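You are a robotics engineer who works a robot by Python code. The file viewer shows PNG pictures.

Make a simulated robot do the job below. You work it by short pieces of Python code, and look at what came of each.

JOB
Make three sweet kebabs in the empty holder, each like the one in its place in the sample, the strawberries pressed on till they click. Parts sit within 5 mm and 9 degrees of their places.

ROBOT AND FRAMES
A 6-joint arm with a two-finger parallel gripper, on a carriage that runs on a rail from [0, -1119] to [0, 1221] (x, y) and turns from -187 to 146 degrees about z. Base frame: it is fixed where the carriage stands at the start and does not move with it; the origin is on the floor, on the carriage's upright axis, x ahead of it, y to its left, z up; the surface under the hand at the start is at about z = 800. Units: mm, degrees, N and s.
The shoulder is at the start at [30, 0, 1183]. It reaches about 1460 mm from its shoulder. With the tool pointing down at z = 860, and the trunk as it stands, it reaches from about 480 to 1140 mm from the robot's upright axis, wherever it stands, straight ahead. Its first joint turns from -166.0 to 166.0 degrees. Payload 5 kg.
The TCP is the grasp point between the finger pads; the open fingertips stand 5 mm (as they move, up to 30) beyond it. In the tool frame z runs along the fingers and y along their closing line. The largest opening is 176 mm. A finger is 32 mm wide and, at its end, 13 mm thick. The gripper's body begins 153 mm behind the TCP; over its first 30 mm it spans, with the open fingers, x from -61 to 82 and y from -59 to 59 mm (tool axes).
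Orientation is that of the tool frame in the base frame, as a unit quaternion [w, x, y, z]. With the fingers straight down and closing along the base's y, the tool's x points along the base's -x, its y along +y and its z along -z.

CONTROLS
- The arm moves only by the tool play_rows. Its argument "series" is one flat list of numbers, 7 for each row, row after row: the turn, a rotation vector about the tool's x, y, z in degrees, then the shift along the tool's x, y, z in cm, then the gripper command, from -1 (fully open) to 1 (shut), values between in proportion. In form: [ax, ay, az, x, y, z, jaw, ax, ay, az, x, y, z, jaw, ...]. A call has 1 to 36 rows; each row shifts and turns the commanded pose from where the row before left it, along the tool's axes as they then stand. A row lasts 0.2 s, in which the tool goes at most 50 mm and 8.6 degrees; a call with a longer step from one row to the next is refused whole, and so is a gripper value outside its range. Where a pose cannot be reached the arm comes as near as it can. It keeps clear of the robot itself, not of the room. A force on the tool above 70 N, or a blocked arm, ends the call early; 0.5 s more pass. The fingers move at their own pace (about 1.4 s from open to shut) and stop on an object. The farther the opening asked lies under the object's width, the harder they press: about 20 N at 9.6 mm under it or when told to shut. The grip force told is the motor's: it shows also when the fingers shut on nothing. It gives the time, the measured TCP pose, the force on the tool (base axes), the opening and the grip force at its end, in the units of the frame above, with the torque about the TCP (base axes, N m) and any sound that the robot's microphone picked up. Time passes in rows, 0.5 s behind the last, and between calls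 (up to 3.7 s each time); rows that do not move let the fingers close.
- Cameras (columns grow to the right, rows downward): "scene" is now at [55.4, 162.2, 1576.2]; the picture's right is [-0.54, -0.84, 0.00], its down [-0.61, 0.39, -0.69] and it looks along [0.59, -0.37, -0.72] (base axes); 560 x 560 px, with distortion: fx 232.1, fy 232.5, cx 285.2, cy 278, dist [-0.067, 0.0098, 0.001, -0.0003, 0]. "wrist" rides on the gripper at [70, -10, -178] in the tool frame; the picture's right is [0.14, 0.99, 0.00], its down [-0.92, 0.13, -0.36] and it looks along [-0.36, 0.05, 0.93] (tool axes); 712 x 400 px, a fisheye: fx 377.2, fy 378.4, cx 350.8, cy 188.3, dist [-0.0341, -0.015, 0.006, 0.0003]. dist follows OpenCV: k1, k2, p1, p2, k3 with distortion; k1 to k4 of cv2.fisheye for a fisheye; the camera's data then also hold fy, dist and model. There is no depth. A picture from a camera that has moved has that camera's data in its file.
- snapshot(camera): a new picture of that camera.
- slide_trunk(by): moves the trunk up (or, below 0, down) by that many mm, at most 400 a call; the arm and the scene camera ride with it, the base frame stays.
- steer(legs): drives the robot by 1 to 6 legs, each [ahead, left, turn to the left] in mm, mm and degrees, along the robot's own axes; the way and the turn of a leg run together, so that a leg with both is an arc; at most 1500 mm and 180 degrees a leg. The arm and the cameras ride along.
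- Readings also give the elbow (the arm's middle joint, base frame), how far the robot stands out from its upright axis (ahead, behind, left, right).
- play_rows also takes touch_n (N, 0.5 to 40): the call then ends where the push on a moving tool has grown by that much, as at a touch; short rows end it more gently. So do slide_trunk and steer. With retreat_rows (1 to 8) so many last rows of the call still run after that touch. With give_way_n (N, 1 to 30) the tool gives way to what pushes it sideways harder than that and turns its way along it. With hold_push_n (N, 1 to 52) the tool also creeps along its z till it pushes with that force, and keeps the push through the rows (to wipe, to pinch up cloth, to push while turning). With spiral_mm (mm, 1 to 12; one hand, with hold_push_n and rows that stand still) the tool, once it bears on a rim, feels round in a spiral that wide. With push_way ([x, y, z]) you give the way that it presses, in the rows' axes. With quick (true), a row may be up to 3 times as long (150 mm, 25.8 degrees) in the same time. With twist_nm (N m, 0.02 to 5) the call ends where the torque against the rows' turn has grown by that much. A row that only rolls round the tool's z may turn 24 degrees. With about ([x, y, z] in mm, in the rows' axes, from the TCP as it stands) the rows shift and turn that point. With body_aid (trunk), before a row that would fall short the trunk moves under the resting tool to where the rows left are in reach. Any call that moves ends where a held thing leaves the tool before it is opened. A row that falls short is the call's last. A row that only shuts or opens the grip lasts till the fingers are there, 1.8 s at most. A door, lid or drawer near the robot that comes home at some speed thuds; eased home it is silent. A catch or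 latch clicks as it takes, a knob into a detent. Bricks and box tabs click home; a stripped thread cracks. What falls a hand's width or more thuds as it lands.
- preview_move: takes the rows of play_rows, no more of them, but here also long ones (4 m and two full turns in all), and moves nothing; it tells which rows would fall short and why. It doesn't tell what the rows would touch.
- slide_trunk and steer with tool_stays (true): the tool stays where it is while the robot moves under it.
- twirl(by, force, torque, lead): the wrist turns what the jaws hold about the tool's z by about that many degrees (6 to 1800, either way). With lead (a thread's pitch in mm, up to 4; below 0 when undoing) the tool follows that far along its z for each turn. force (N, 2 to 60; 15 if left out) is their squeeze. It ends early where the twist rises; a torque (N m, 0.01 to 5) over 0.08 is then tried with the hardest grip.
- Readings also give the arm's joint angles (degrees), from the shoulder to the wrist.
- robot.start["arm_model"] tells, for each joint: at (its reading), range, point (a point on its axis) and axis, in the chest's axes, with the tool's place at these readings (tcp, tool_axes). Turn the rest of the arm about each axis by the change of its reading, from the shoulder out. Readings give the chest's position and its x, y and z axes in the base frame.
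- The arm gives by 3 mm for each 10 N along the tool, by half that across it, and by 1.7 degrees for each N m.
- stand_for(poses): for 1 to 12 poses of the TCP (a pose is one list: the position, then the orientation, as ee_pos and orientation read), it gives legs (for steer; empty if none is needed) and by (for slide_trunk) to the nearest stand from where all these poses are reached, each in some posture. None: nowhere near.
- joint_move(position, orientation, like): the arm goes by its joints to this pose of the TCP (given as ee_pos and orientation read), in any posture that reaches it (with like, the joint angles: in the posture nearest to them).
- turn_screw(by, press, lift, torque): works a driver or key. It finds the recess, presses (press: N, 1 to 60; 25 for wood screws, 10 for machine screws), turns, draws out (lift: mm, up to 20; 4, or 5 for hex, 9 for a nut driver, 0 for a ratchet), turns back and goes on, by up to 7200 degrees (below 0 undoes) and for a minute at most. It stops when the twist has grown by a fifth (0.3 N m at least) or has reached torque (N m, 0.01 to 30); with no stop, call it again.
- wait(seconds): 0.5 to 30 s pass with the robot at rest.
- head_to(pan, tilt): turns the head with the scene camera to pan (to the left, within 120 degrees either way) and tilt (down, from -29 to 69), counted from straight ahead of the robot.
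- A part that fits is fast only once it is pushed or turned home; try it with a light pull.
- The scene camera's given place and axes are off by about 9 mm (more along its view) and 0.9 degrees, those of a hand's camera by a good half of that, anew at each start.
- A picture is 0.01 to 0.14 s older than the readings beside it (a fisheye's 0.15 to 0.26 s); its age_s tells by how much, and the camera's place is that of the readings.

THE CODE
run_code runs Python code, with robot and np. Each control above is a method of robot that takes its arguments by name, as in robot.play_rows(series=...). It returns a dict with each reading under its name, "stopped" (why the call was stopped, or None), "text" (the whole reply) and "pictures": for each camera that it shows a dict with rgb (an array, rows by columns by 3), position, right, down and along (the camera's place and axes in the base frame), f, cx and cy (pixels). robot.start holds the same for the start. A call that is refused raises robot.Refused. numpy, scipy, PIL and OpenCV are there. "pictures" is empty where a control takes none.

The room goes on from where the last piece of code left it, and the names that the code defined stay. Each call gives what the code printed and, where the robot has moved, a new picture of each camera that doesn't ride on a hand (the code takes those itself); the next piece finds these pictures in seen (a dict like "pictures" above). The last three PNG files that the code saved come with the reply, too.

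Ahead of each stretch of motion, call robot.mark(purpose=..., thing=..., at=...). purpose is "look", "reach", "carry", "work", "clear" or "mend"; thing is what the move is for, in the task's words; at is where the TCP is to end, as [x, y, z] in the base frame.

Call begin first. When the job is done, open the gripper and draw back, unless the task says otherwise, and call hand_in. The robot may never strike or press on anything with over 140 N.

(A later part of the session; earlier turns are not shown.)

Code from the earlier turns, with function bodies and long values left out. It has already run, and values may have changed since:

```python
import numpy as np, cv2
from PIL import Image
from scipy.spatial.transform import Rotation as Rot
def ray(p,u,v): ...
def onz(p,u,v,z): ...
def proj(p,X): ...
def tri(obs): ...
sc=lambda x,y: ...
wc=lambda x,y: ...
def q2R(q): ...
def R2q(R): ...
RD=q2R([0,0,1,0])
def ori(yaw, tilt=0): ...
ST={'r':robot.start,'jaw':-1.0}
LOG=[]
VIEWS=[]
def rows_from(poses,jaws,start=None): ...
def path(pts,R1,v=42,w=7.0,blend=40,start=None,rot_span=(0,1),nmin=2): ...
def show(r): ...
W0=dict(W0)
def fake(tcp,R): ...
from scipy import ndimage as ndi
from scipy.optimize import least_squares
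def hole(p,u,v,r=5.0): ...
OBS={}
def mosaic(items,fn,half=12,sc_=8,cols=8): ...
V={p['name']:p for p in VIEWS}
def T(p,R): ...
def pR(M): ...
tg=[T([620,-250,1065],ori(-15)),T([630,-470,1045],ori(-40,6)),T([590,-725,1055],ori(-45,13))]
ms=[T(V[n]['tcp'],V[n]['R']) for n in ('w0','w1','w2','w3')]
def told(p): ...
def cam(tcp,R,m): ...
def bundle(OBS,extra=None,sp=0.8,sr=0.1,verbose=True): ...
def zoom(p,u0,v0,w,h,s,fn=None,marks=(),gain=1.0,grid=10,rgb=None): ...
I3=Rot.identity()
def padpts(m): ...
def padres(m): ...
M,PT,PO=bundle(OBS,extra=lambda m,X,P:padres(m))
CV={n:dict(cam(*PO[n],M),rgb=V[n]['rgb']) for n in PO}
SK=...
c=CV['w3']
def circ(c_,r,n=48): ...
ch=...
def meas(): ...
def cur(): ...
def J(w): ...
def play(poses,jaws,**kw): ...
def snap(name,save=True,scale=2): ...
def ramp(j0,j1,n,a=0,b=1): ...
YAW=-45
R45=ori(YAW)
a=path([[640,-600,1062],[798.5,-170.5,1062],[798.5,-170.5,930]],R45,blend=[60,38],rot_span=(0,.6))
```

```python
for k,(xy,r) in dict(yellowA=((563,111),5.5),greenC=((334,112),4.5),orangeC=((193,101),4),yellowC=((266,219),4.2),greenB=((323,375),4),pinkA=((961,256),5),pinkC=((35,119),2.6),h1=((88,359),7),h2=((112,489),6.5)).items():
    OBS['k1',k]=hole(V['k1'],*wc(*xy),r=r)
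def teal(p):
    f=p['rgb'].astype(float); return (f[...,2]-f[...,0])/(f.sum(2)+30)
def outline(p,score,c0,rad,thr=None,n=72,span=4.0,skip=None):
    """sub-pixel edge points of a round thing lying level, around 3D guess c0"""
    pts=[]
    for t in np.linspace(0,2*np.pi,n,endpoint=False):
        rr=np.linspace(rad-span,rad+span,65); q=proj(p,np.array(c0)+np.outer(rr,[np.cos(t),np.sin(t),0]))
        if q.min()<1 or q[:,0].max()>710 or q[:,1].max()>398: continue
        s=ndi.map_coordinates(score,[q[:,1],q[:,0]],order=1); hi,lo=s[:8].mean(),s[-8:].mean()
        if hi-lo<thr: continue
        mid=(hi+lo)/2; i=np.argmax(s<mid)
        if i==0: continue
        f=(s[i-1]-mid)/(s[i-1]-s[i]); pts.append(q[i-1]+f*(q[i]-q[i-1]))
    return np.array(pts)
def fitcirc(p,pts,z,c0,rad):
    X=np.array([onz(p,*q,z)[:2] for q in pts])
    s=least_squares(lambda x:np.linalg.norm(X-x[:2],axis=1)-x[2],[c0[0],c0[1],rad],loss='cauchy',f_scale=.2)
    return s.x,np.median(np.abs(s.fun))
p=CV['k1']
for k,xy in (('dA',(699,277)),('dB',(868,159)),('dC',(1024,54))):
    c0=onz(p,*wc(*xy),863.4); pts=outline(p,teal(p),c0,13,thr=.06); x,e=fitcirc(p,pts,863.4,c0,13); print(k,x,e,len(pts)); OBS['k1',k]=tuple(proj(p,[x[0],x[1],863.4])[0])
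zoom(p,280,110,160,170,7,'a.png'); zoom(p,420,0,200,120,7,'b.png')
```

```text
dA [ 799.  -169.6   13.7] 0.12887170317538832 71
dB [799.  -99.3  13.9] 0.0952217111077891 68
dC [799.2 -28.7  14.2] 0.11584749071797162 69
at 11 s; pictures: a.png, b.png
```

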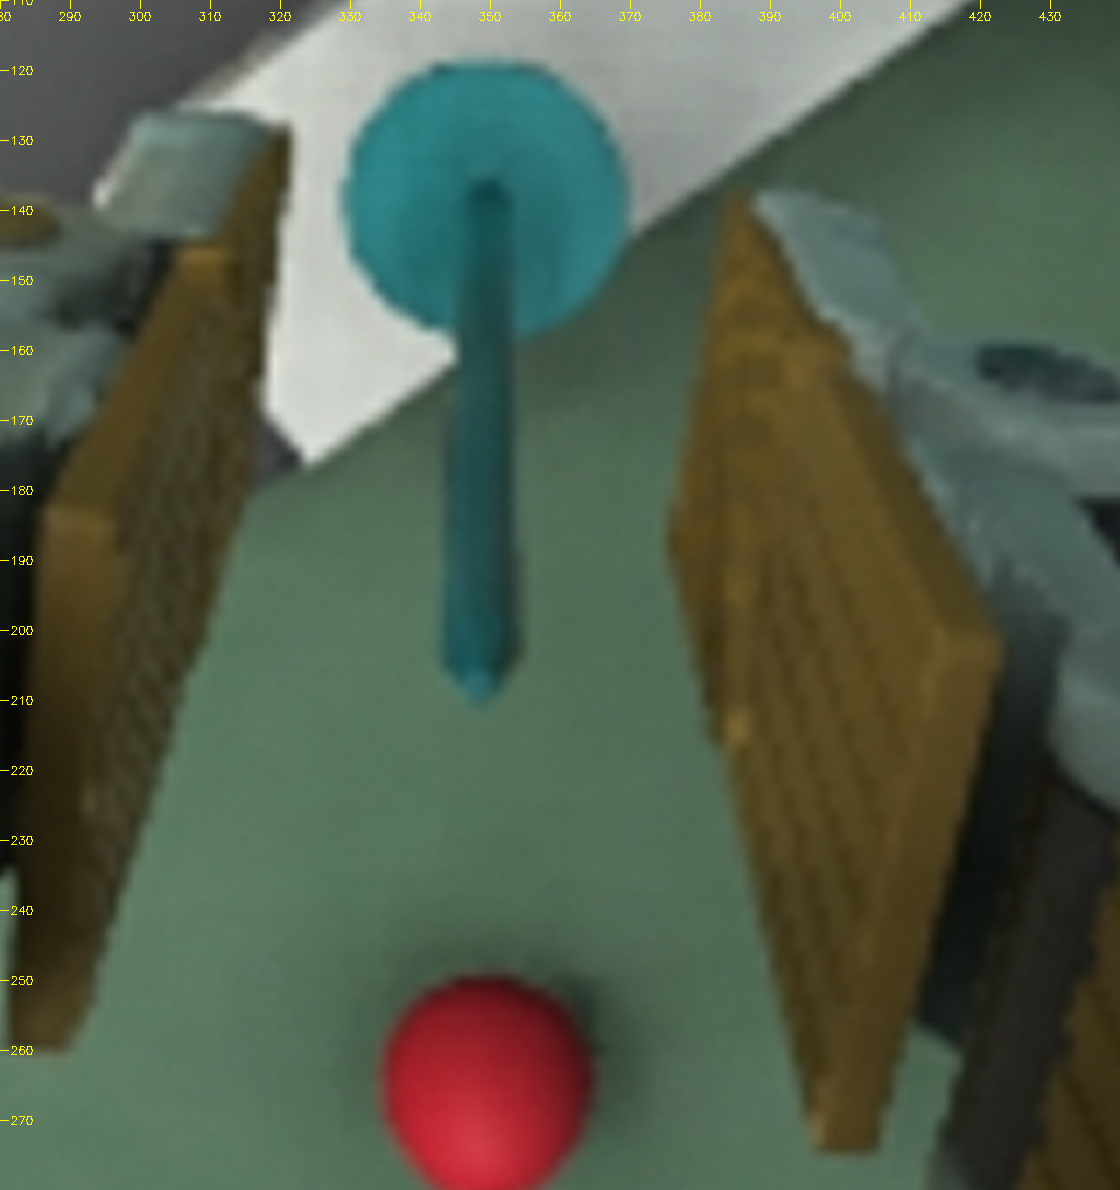

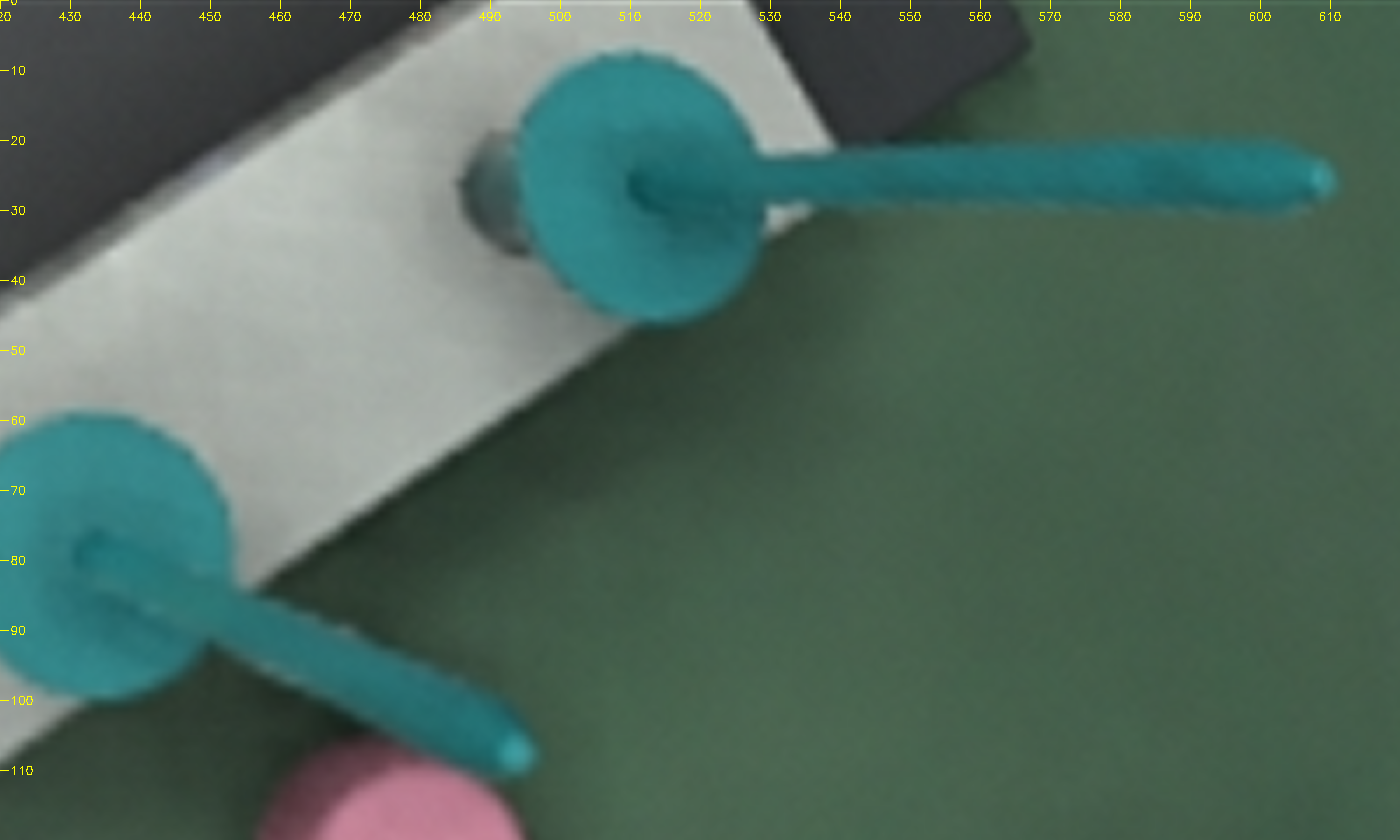

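```python
OBS['k1','tA']=(348.6,208.3); OBS['k1','tB']=(493.5,107.5); OBS['k1','tC']=(608.8,25.5); OBS['w0','tC']=(456.8,145.5)
PADS2=[(-1,(321.8,128.3)),(-1,(296.5,184)),(-1,(290,260)),(1,(383.8,137.5)),(1,(375.3,187)),(1,(413.5,200.5)),(1,(396.5,274.5))]
sx2=[1,1,-1,1,-1,1,-1]
def pad2(m):
    c=cam([0,0,0],I3,m); out=[]
    for (sy,uv),sx in zip(PADS2,sx2):
        o,d=ray(c,*uv); out.append(o+d*(sx*15.4-o[0])/d[0])
    return np.array(out)
def padres2(m):
    P=pad2(m); return [(P[0,1]+P[3,1])/.4,(P[1,1]+P[5,1])/.4,(P[2,1]+P[6,1])/.4]
EX=lambda m,X,P:padres(m)+padres2(m)
M,PT,PO=bundle(OBS,extra=EX,sp=1.2,sr=.15); print(pad2(M))
for k,x in PT.items(): print(k,x)
tp,tR=PO['k1']; print('tcp',tp,'told',told(V['k1'])[0],'rot vs cmd',np.round((tR*R45.inv()).as_rotvec(degrees=True),2).tolist())
for k in ('dA','tA','eA'): print(k,np.round(tR.inv().apply(PT[k]-tp),2).tolist())
```

```text
cost 38.8129434555722 n 119
mount [-7.12, 1.2, -4.17, 0.15, 0.32, -0.36] sd [0.44, 0.31, 0.99, 0.16, 0.09, 0.07]
k1 [-0.54, -0.35, -0.53, -0.13, 0.06, -0.11] rms 0.10 []
w0 [-0.11, -0.41, 0.3, 0.1, -0.07, -0.15] rms 0.22 []
w1 [3.03, 1.22, 0.46, -0.04, -0.35, 0.45] rms 0.19 [('mat1', [0.1, -0.8])]
w2 [0.05, -0.29, 0.01, 0.0, 0.15, 0.23] rms 0.18 []
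w3 [-1.54, -0.05, -0.24, 0.05, 0.07, -0.0] rms 0.18 []
[[ 15.4 -18.4  30.7]
 [ 15.4 -20.5 -61.6]
 [-15.4 -20.4 -61.4]
 [ 15.4  17.7  30. ]
 [-15.4  17.9  30.2]
 [ 15.4  20.3 -62. ]
 [-15.4  20.4 -62.3]]
dA [ 798.4 -169.9  863.4]
dB [798.5 -99.7 863.1]
dC [798.9 -29.4 863.4]
eA [ 798.8 -169.6  825.9]
eB [798.7 -99.  826.1]
greenA [ 702.9 -108.6  816. ]
greenB [ 734.8 -349.3  807.6]
greenC [ 652.4 -254.9  816.6]
h1 [ 631.5 -453.9  836.1]
h2 [ 688.  -511.3  835.6]
h3 [ 744.1 -568.6  835.3]
hc1 [ 574.9 -453.1  835.8]
hc2 [ 631.4 -397.2  835.9]
hc3 [ 743.7 -625.3  835.5]
hc4 [ 800.4 -568.6  834.4]
mat1 [ 819.6 -260.4  803.6]
orangeA [671.1  50.2 816.8]
orangeB [719.  118.6 808.5]
orangeC [ 585.5 -313.8  808.9]
pinkA [862.6 -82.8 819. ]
pinkC [ 498.7 -404.2  821.7]
sc1 [ 680.9 -710.8  835.3]
sc2 [ 752.5 -744.9  836.3]
st1 [ 776.8 -210.7  828.1]
st2 [778.3  10.9 826.6]
st3 [ 818.  -210.5  827.5]
tA [ 799.5 -170.3  975.1]
tB [800.2 -99.4 973.6]
tC [799.4 -29.9 976.1]
whiteA [ 963.2 -178.2  819. ]
yellowA [ 721.9 -176.9  827.9]
yellowB [ 822.  -355.8  819.2]
yellowC [ 664.2 -311.7  820.4]
tcp [ 800.4 -170.8  932.2] told [ 801.  -170.4  932.7] rot vs cmd [-0.33, 0.0, -0.21]
dA [2.38, -0.55, 68.82]
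tA [0.84, -0.49, -42.88]
eA [2.44, 0.05, 106.23]
at 11 s; pictures: none, as the robot has not moved
```

```python
ST['cmd']=(tp.copy(),R45)
g=tp+R45.apply([2.0,-0.45,0])
play([(tp+(g-tp)*.6,R45),(g,R45),(g,R45),(g,R45)],[J(20),J(8),1,1]); p=snap('k1c')
zoom(p,280,100,160,170,7,'a.png',gain=1.3)
```

```text
t=12.0 pos [ 797.5 -170.4  931.6] yaw -45.03 lean(0.06,-0.15) F [1.1, -1.0, -0.3] T [-0.01, -0.03, 0.01] w 4.9 ff 17.0 stopped: None
   | mean force: [-0.27, 0.09, 0.45]
   | joints allow a turn about the tool's z of: [140.0, -200.0]
   cmd [ 798.7 -169.7  932.2]
at 12 s; pictures: scene, k1c.png, a.png
```

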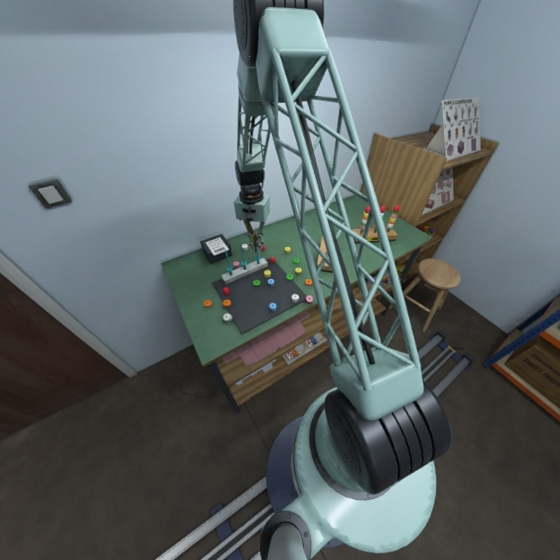

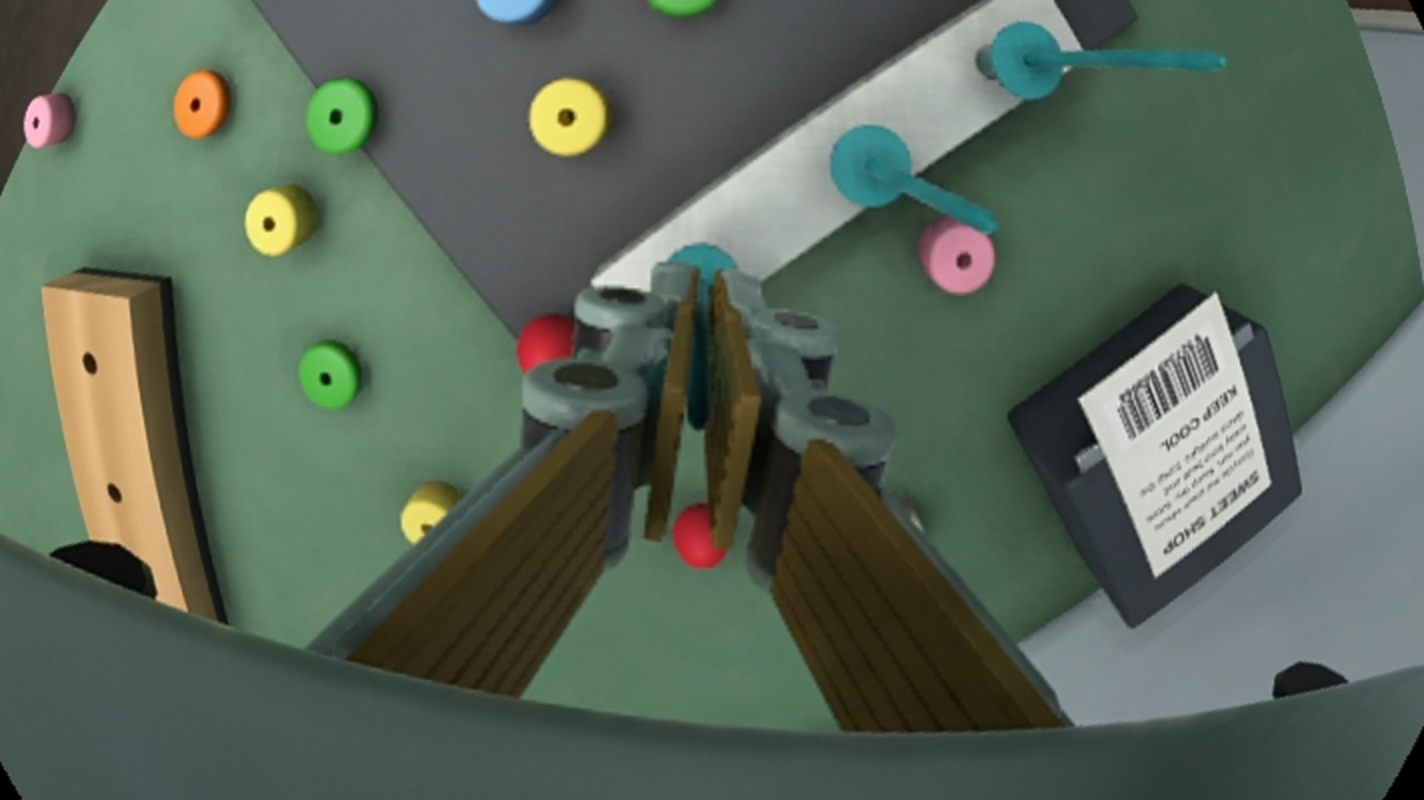

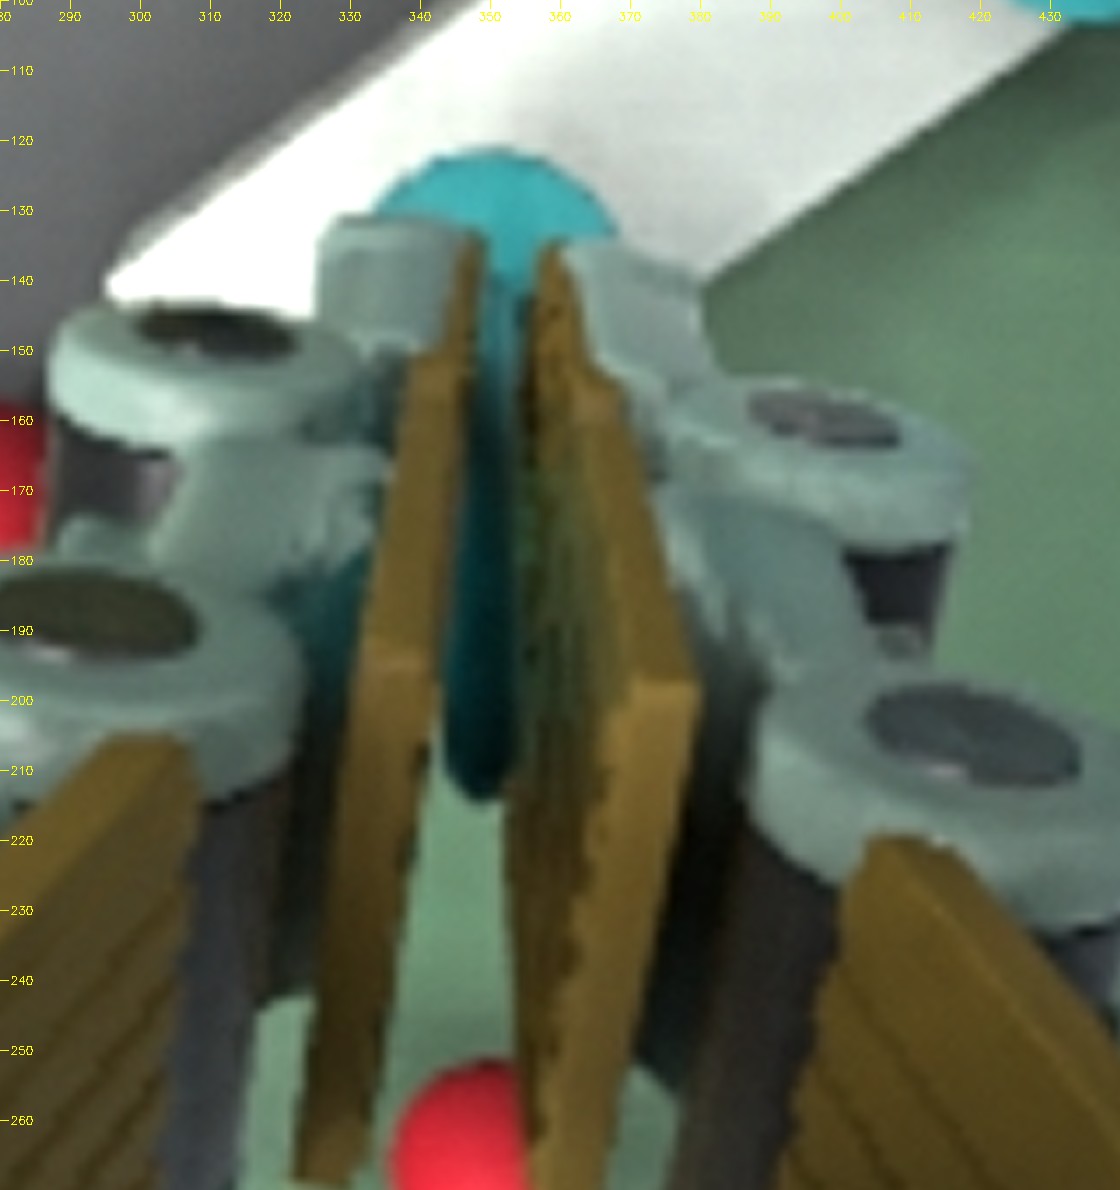

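```python
HOLE={1:PT['h1'].copy(),2:PT['h2'].copy(),3:PT['h3'].copy()}
def line(p0,steps,R,d=(0,0,1)):
    return [(np.array(p0)+np.array(d)*s,R) for s in np.cumsum(steps)]
def lift_carry(tgt,zc,R1,first=(4,9,14),blend=38):
    p0,R0=cur(); a=line(p0,first,R0)
    pts=[[p0[0],p0[1],zc]]+([[tgt[0],tgt[1],zc]] if zc-tgt[2]>3 else [])+[tgt]
    return a+path(pts,R1,blend=blend,start=a[-1],rot_span=(.12,.85))
tg_=[HOLE[3][0],HOLE[3][1],980]
robot.mark(purpose='carry',thing='first skewer to the right hole of the empty holder',at=[744,-569,945])
a=lift_carry(tg_,1015,R45); print(len(a)); play(a,1); p=snap('k1p')
zoom(p,300,60,110,120,9,'a.png',gain=1.2)
```

```text
17
t=15.9 pos [ 740.8 -567.8  979.3] yaw -45.03 lean(0.17,-0.19) F [-0.1, -1.1, 0.3] T [-0.02, -0.02, 0.0] w 4.9 ff 16.5 stopped: None
   | joints allow a turn about the tool's z of: [160.0, -180.0]
   cmd [ 744.1 -568.6  980. ]
at 16 s; pictures: scene, k1p.png, a.png
```

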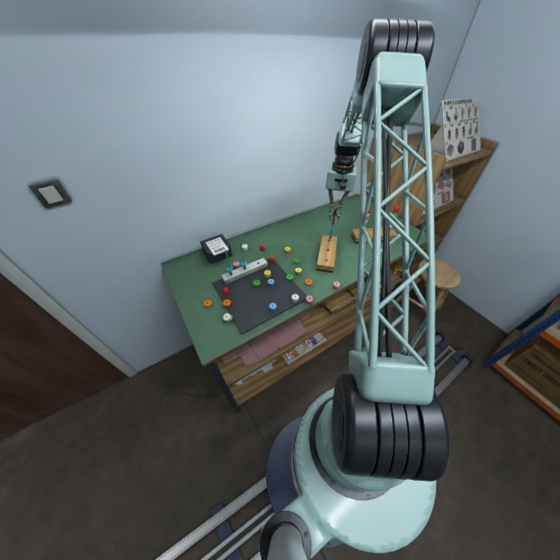

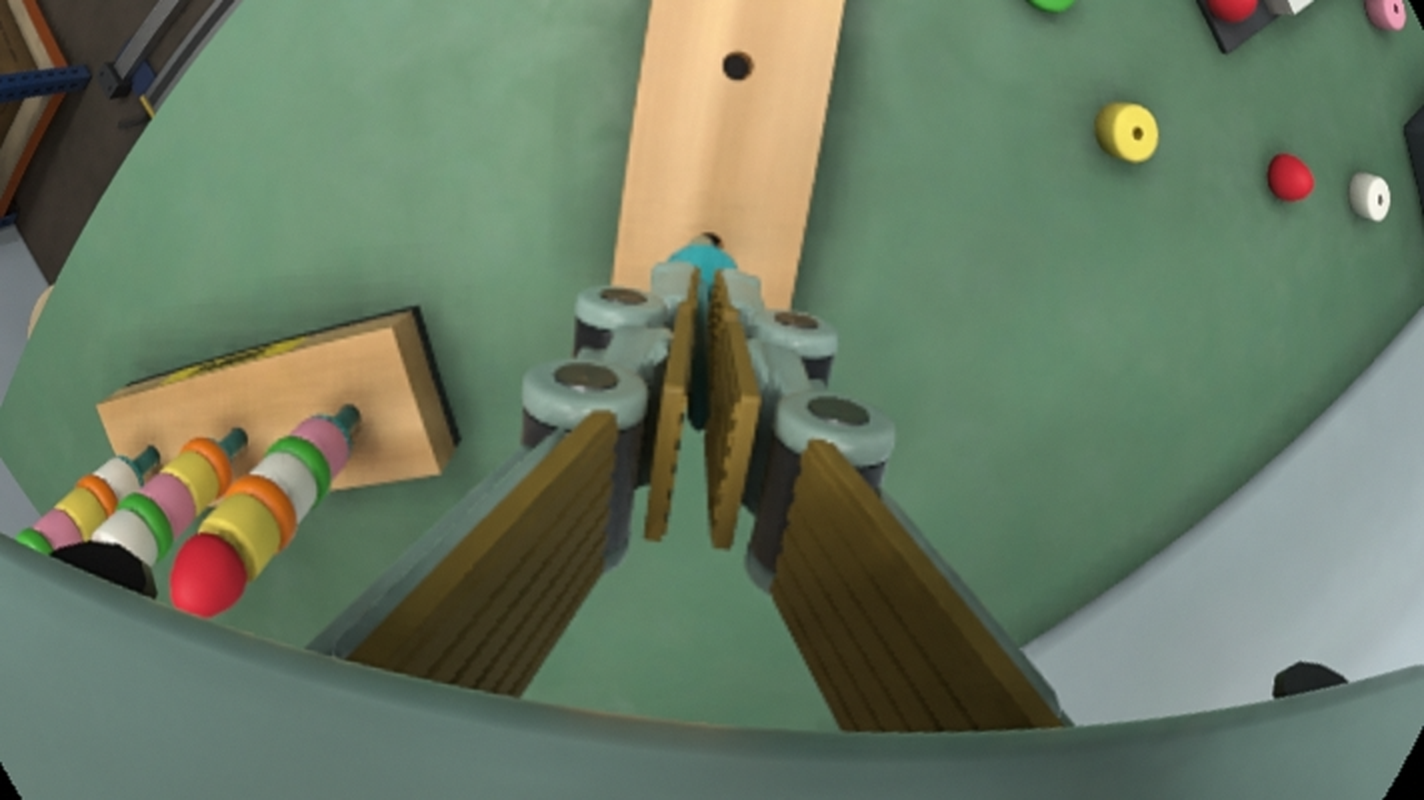

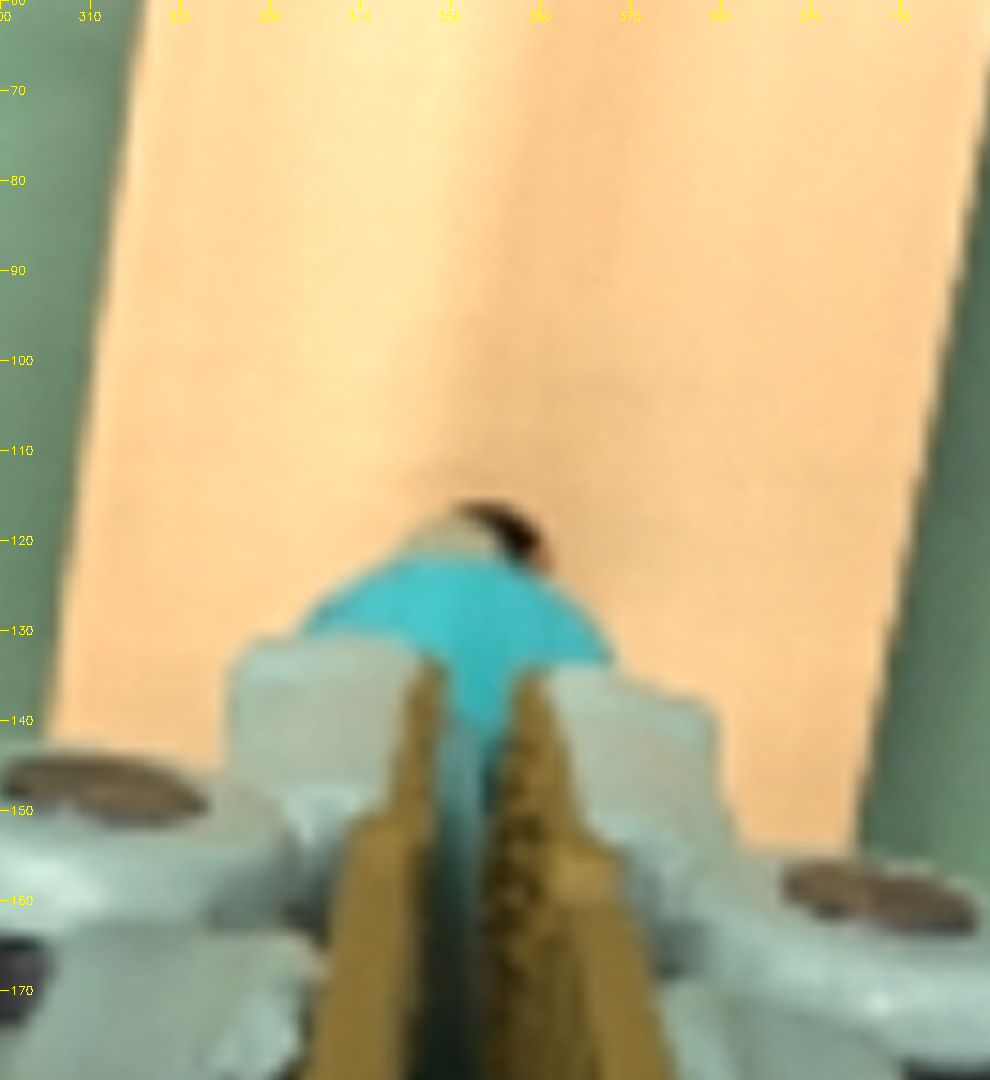

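```python
n='k1p'
for k,(xy,r) in dict(h2=((737,66),9),yellowB=((1137,133),4),whiteA=((1380,199),2.6),pinkA=((1396,9),2.4)).items():
    OBS[n,k]=hole(V[n],*wc(*xy),r=r)
zoom(V[n],180,140,70,110,9,'a.png'); zoom(V[n],590,0,60,40,12,'b.png')
def gray(p): return p['rgb'].astype(float).mean(2)
p=CV[n]
pts=outline(p,-p['rgb'][...,0].astype(float),onz(p,*OBS[n,'h2'],835.6),6.2,thr=40,span=2.5); x,e=fitcirc(p,pts,835.6,HOLE[2],6); print(x,e,len(pts),OBS[n,'h2'],proj(p,[x[0],x[1],835.6]))
print(told(V[n])[0])
for k in ('sc1','sc2','mat1','h3'): print(k,proj(p,PT[k]))
```

```text
[ 689.7 -509.4    6.2] 0.06505902380670081 72 (np.float64(368.2443331134641), np.float64(32.739290718461014)) [[368.2  32.6]]
[ 742.6 -568.   978.9]
sc1 [[192.8 161.8]]
sc2 [[217.1 234.8]]
mat1 [[610.2  24.7]]
h3 [[350.4 122.7]]
at 16 s; pictures: a.png, b.png
```

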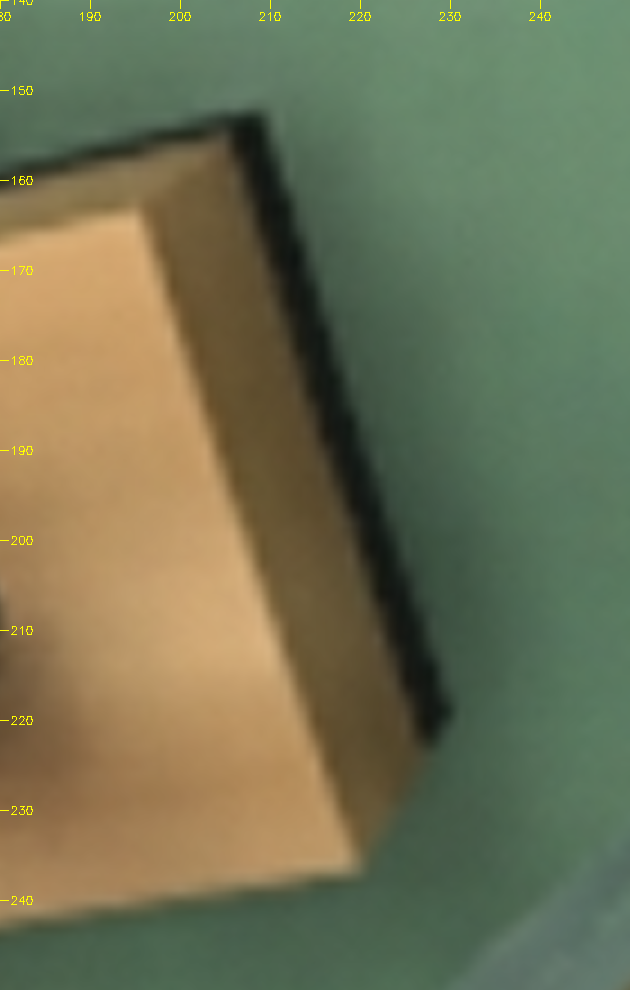

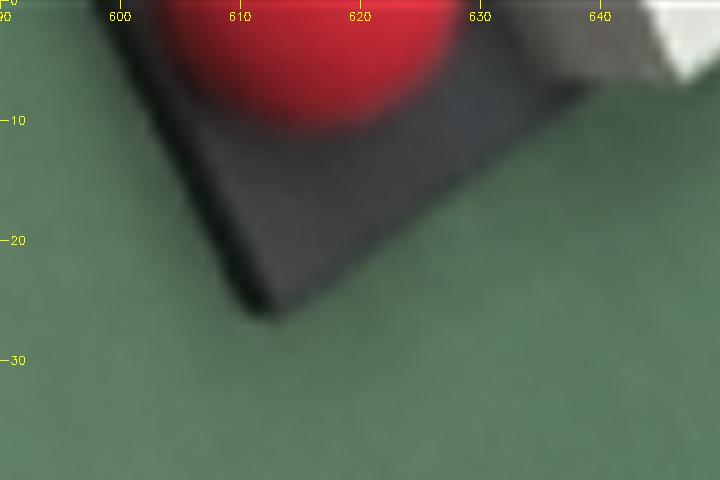

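```python
OBS[n,'sc1']=(195.6,162.7); OBS[n,'sc2']=(220.3,236.8); OBS[n,'mat1']=(613.2,26.8)
M,PT,PO=bundle(OBS,extra=EX,sp=1.2,sr=.15)
for k in PO: CV[k]=dict(cam(*PO[k],M),rgb=V[k]['rgb'])
tp,tR=PO[n]; print('tcp',tp,'rot vs cmd',np.round((tR*R45.inv()).as_rotvec(degrees=True),2).tolist())
for k in ('h1','h2','h3'): print(k,PT[k],np.round(tR.inv().apply(PT[k]-tp),2).tolist())
ct=dict(cam([0,0,0],I3,M),rgb=V[n]['rgb'])
pts=outline(ct,teal(ct),[0.4,0,68.8],13.7,thr=.1,n=180,span=2.5); pts=pts[pts[:,1]<129]; 
X=np.array([onz(ct,*q,68.8)[:2] for q in pts]); s=least_squares(lambda x:np.linalg.norm(X-x,axis=1)-13.8,[0,0],loss='cauchy',f_scale=.2); print('disc in tool',s.x,len(pts))
print('tip',onz(ct,349.2,212.8,-42.9))
zoom(V[n],330,105,45,35,24,'a.png',marks=[proj(CV[n],circ(PT['h3'],6.2)),proj(ct,circ([s.x[0],s.x[1],68.8],13.8)),proj(ct,circ([0.6,-0.3,128],5.7))])
zoom(V[n],330,105,45,35,24,'b.png')
```

```text
cost 44.89645045688823 n 133
mount [-6.99, 1.18, -4.1, 0.09, 0.32, -0.37] sd [0.42, 0.3, 0.99, 0.15, 0.09, 0.06]
k1 [-0.37, -0.21, -0.21, -0.11, 0.04, -0.06] rms 0.10 []
k1p [-1.12, -1.19, -0.95, -0.07, 0.09, -0.13] rms 0.42 [('mat1', [-0.4, -1.5])]
w0 [-0.16, -0.29, 0.41, 0.08, -0.07, -0.09] rms 0.26 [('mat1', [-0.3, 1.0])]
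w1 [3.34, 1.34, 0.42, -0.04, -0.37, 0.51] rms 0.16 []
w2 [0.57, 0.04, 0.08, 0.04, 0.11, 0.28] rms 0.18 []
w3 [-1.05, 0.36, 0.19, 0.09, 0.02, 0.03] rms 0.22 []
tcp [ 741.4 -569.2  977.9] rot vs cmd [-0.27, -0.06, -0.15]
h1 [ 632.3 -453.6  836.7] [159.5, 4.47, 140.56]
h2 [ 688.7 -510.9  836.3] [79.09, 4.06, 141.33]
h3 [ 744.9 -568.   835.9] [-1.07, 3.62, 142.0]
disc in tool [ 0.3 -0.1] 51
tip [ -1.1   0.1 -42.9]
at 16 s; pictures: a.png, b.png
```

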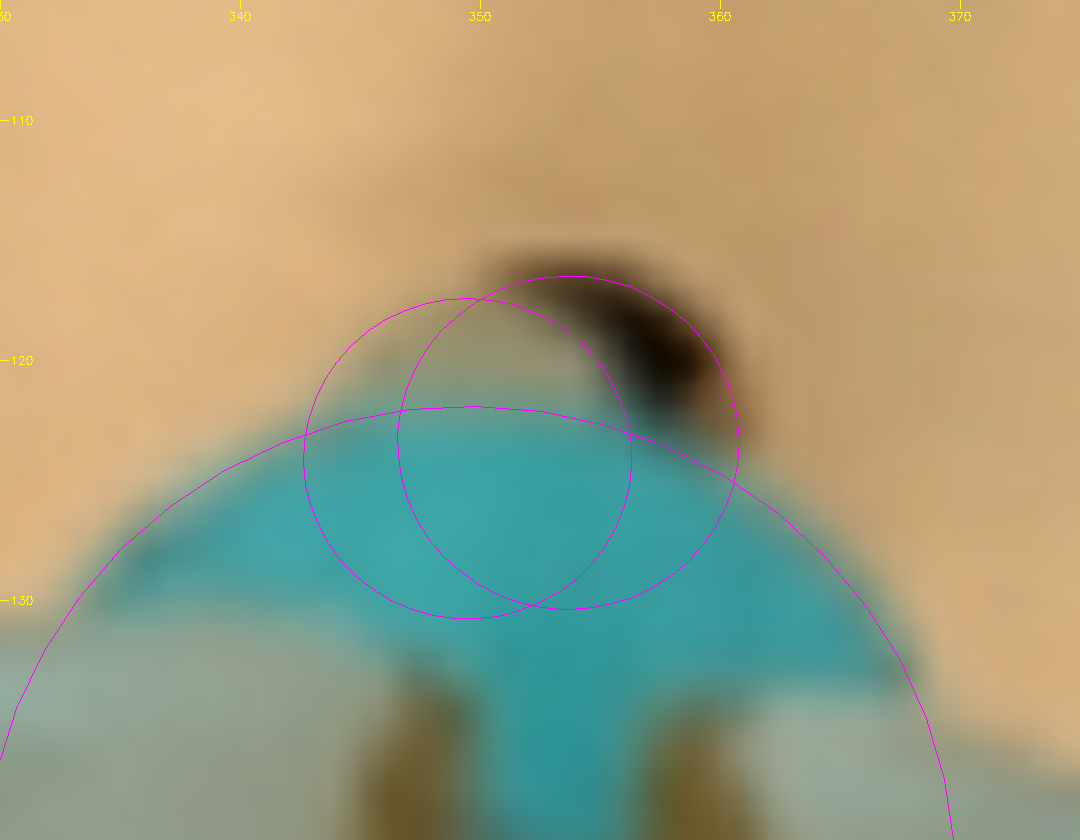

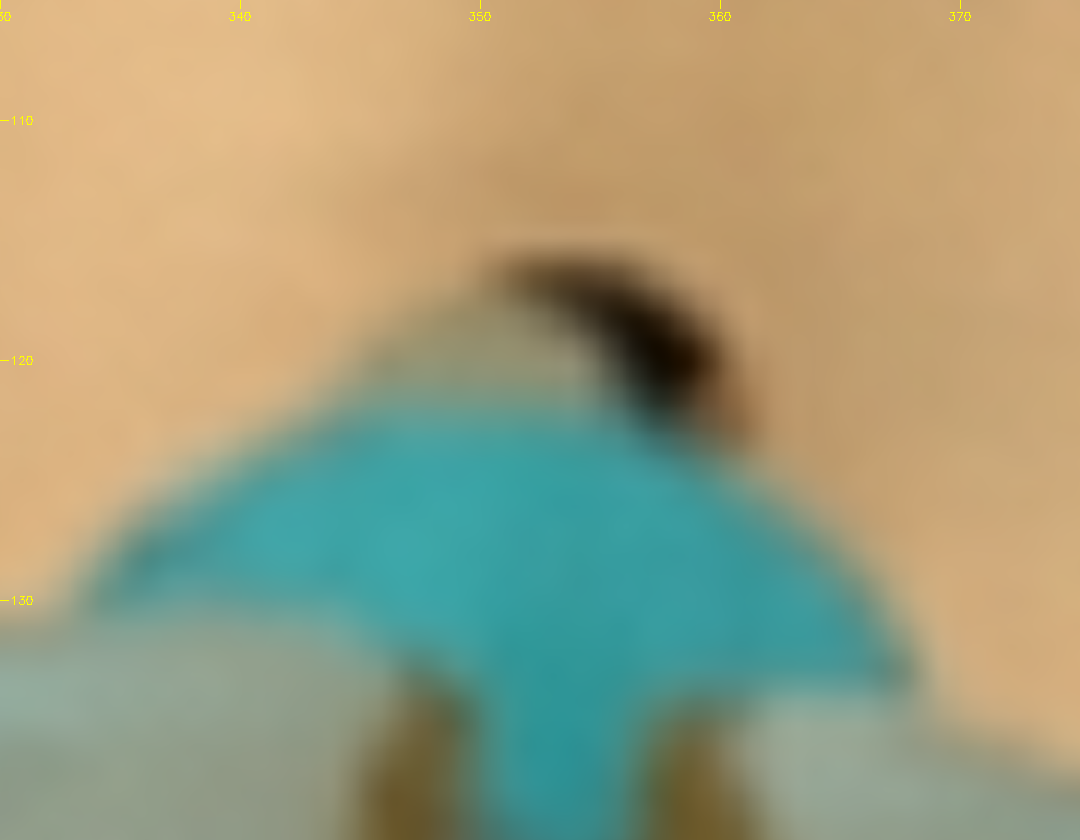

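```python
ST['cmd']=(tp.copy(),R45)
g=tp+R45.apply([-1.4,3.9,0])
a=[(tp+(g-tp)*.7-[0,0,2],R45)]+line(g-[0,0,2],[3,3,2,2,2,2,3,4,5,5,5,4,2,2,2,2,2],R45,d=(0,0,-1))
r=play(a,1,touch_n=3.5); p=snap('k1i')
```

```text
t=19.5 pos [ 746.2 -566.8  935.5] yaw -45.03 lean(0.06,-0.15) F [0.9, -0.3, 0.4] T [0.03, 0.0, 0.03] w 4.9 ff 16.7 stopped: stopped in row 15: the force on the tool changed by as much as was asked; the commanded pose now lies on the row's line, as far along as the tool got
   | joints allow a turn about the tool's z of: [160.0, -180.0]
   | stopped in row 15: the force on the tool changed by as much as was asked; the commanded pose now lies on the row's line, as far along as the tool got
   cmd [ 745.2 -567.4  925.9]
at 20 s; pictures: scene, k1i.png
```

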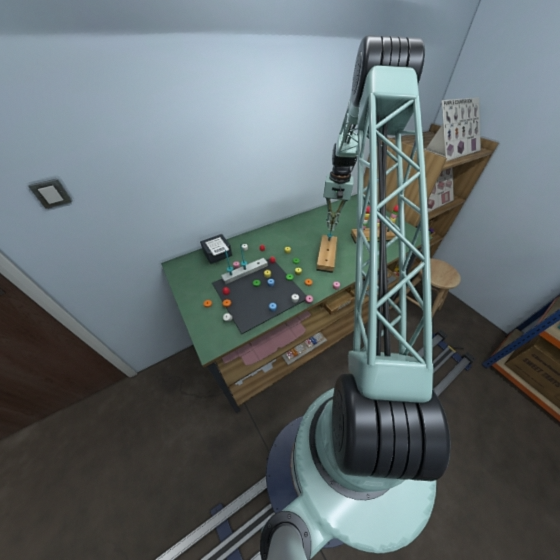

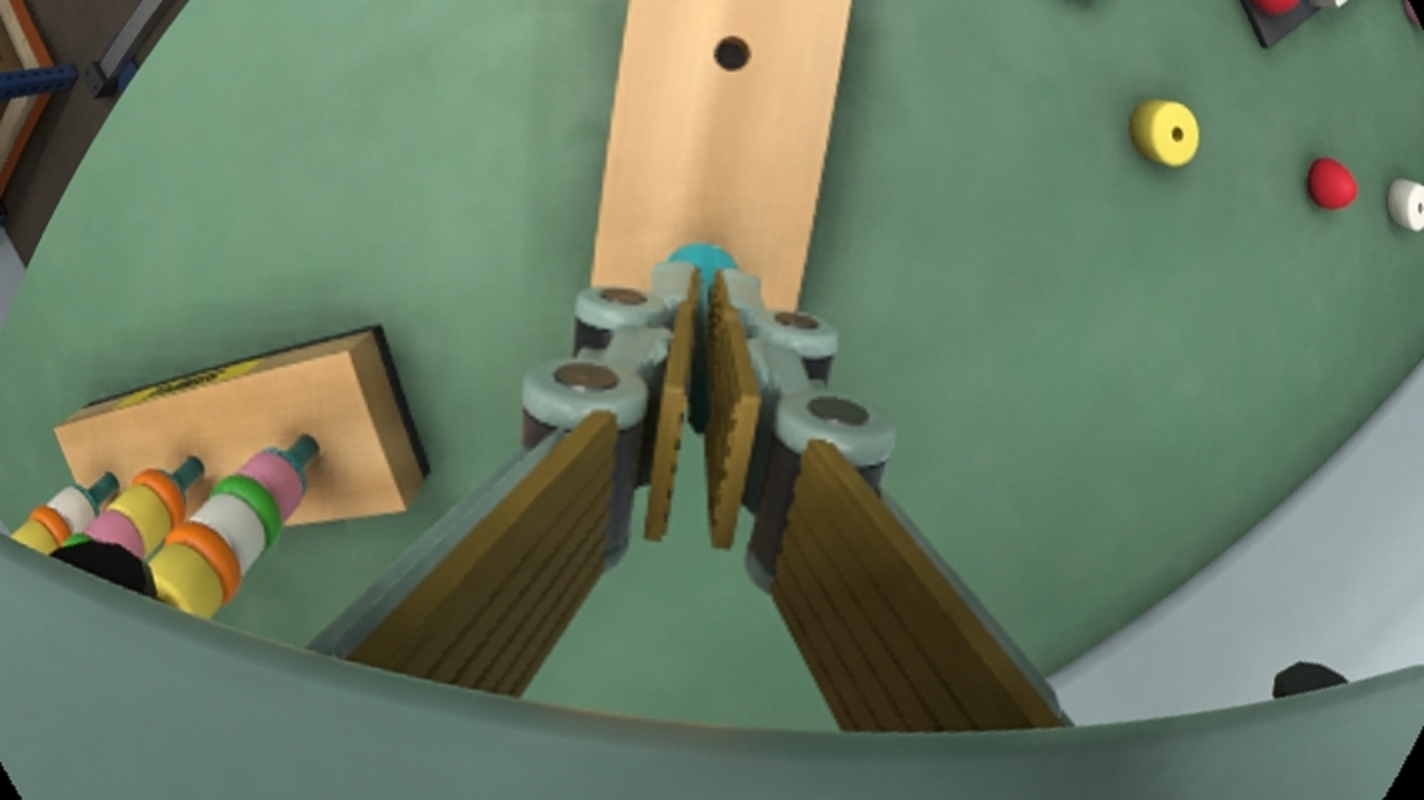

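```python
def locate(n,obs,sp=1.5,sr=.12,pts=None,verbose=True):
    """pose of the hand from known landmarks, with the readings as a prior"""
    p0,R0=told(V[n]); R0=Rot.from_rotvec(RB,degrees=True)*R0; pts=pts or PT
    ks=list(obs); X=np.array([pts[k] for k in ks]); U=np.array([obs[k] for k in ks])
    sg=np.array([(0.7 if k[:2] in('ma','st','hc','sc') else 0.3) for k in ks])[:,None]
    po=lambda x:(p0+x[:3],Rot.from_rotvec(x[3:],degrees=True)*R0)
    f=lambda x:np.r_[x[:3]/sp,x[3:]/sr,((proj(cam(*po(x),M),X)-U)/sg).ravel()]
    s=least_squares(f,np.zeros(6),loss='soft_l1',f_scale=2); PO[n]=po(s.x); CV[n]=dict(cam(*PO[n],M),rgb=V[n]['rgb'])
    if verbose: print(n,'tcp',PO[n][0],'d',np.round(s.x,2).tolist(),'res',{k:np.round(e,1).tolist() for k,e in zip(ks,proj(CV[n],X)-U)})
    return PO[n]
RB=np.zeros(3)
n='k1i'; o={k:hole(V[n],*wc(*xy),r=r) for k,(xy,r) in dict(h2=((732,53),10.5),yellowB=((1177,134),4.2)).items()}
o['sc1']=wc(349,350); o['sc2']=wc(405,512)
tp,tR=locate(n,o)
S_=np.array([699.5,-763.2,0])
zoom(V[n],95,205,80,70,12,'a.png',marks=[proj(CV[n],circ(S_+[0,0,836],6)),proj(CV[n],circ(S_+[0,0,tp[2]-68.8],13.8))],gain=1.3)
```

```text
k1i tcp [ 746.2 -568.1  935.4] d [-0.77, -1.57, -0.05, -0.05, 0.03, -0.11] res {'h2': [0.0, -0.1], 'yellowB': [-0.1, 0.1], 'sc1': [-1.0, 0.1], 'sc2': [0.4, -0.3]}
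at 20 s; pictures: a.png
```

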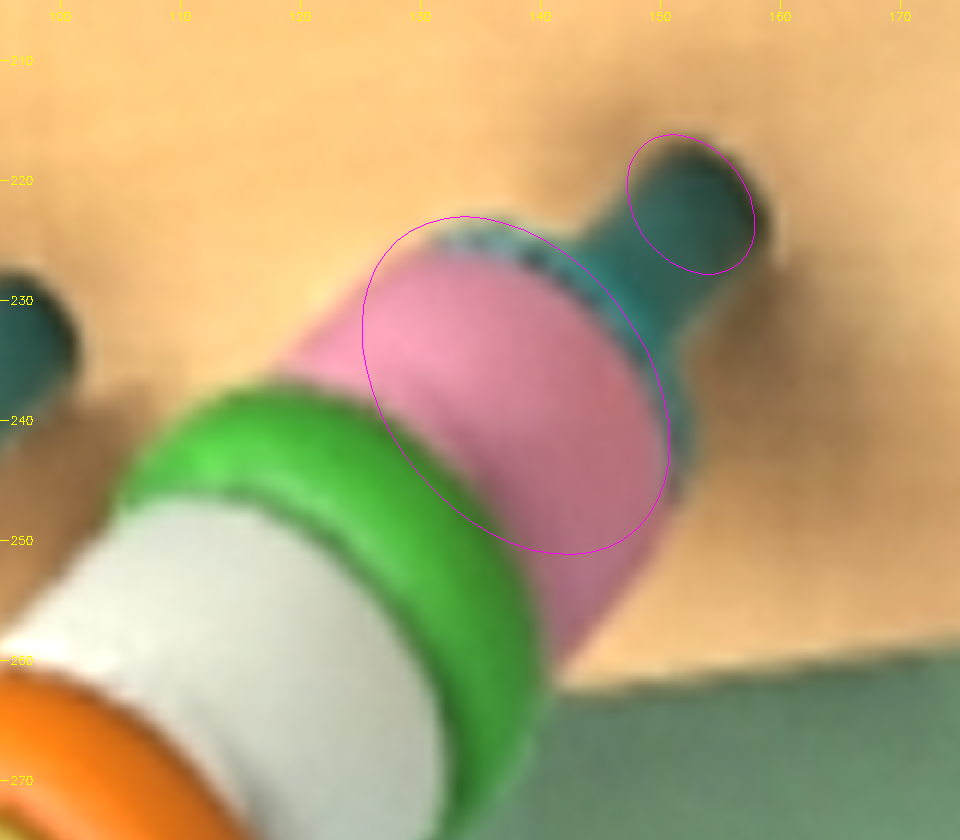

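```python
ST['cmd']=(tp.copy(),R45)
robot.mark(purpose='clear',thing='first skewer',at=[746,-568,1030])
play([(tp,R45)],J(36)); p=snap('k1r')
robot.mark(purpose='reach',thing='second skewer',at=[799,-99.5,932])
a=lift_carry([799.0,-99.5,932],1062,R45,first=(8,)); print(len(a)); play(a,J(36)); p=snap('k2')
```

```text
t=20.2 pos [ 746.2 -566.8  935.5] yaw -45.03 lean(0.06,-0.15) F [0.1, -0.3, -0.1] T [-0.02, 0.03, 0.03] w 36.0 ff 0.1 stopped: None
   | mean force: [0.04, 0.0, 0.01]
   | joints allow a turn about the tool's z of: [160.0, -180.0]
   cmd [ 746.2 -568.1  935.4]
20
t=24.7 pos [799.9 -98.5 934.4] yaw -45.03 lean(0.06,-0.15) F [-0.1, 0.3, -0.2] T [-0.01, -0.02, -0.02] w 36.0 ff 0.1 stopped: None
   | joints allow a turn about the tool's z of: [130.0, -210.0]
   cmd [799.  -99.5 932. ]
at 25 s; pictures: scene, k1r.png, k2.png
```

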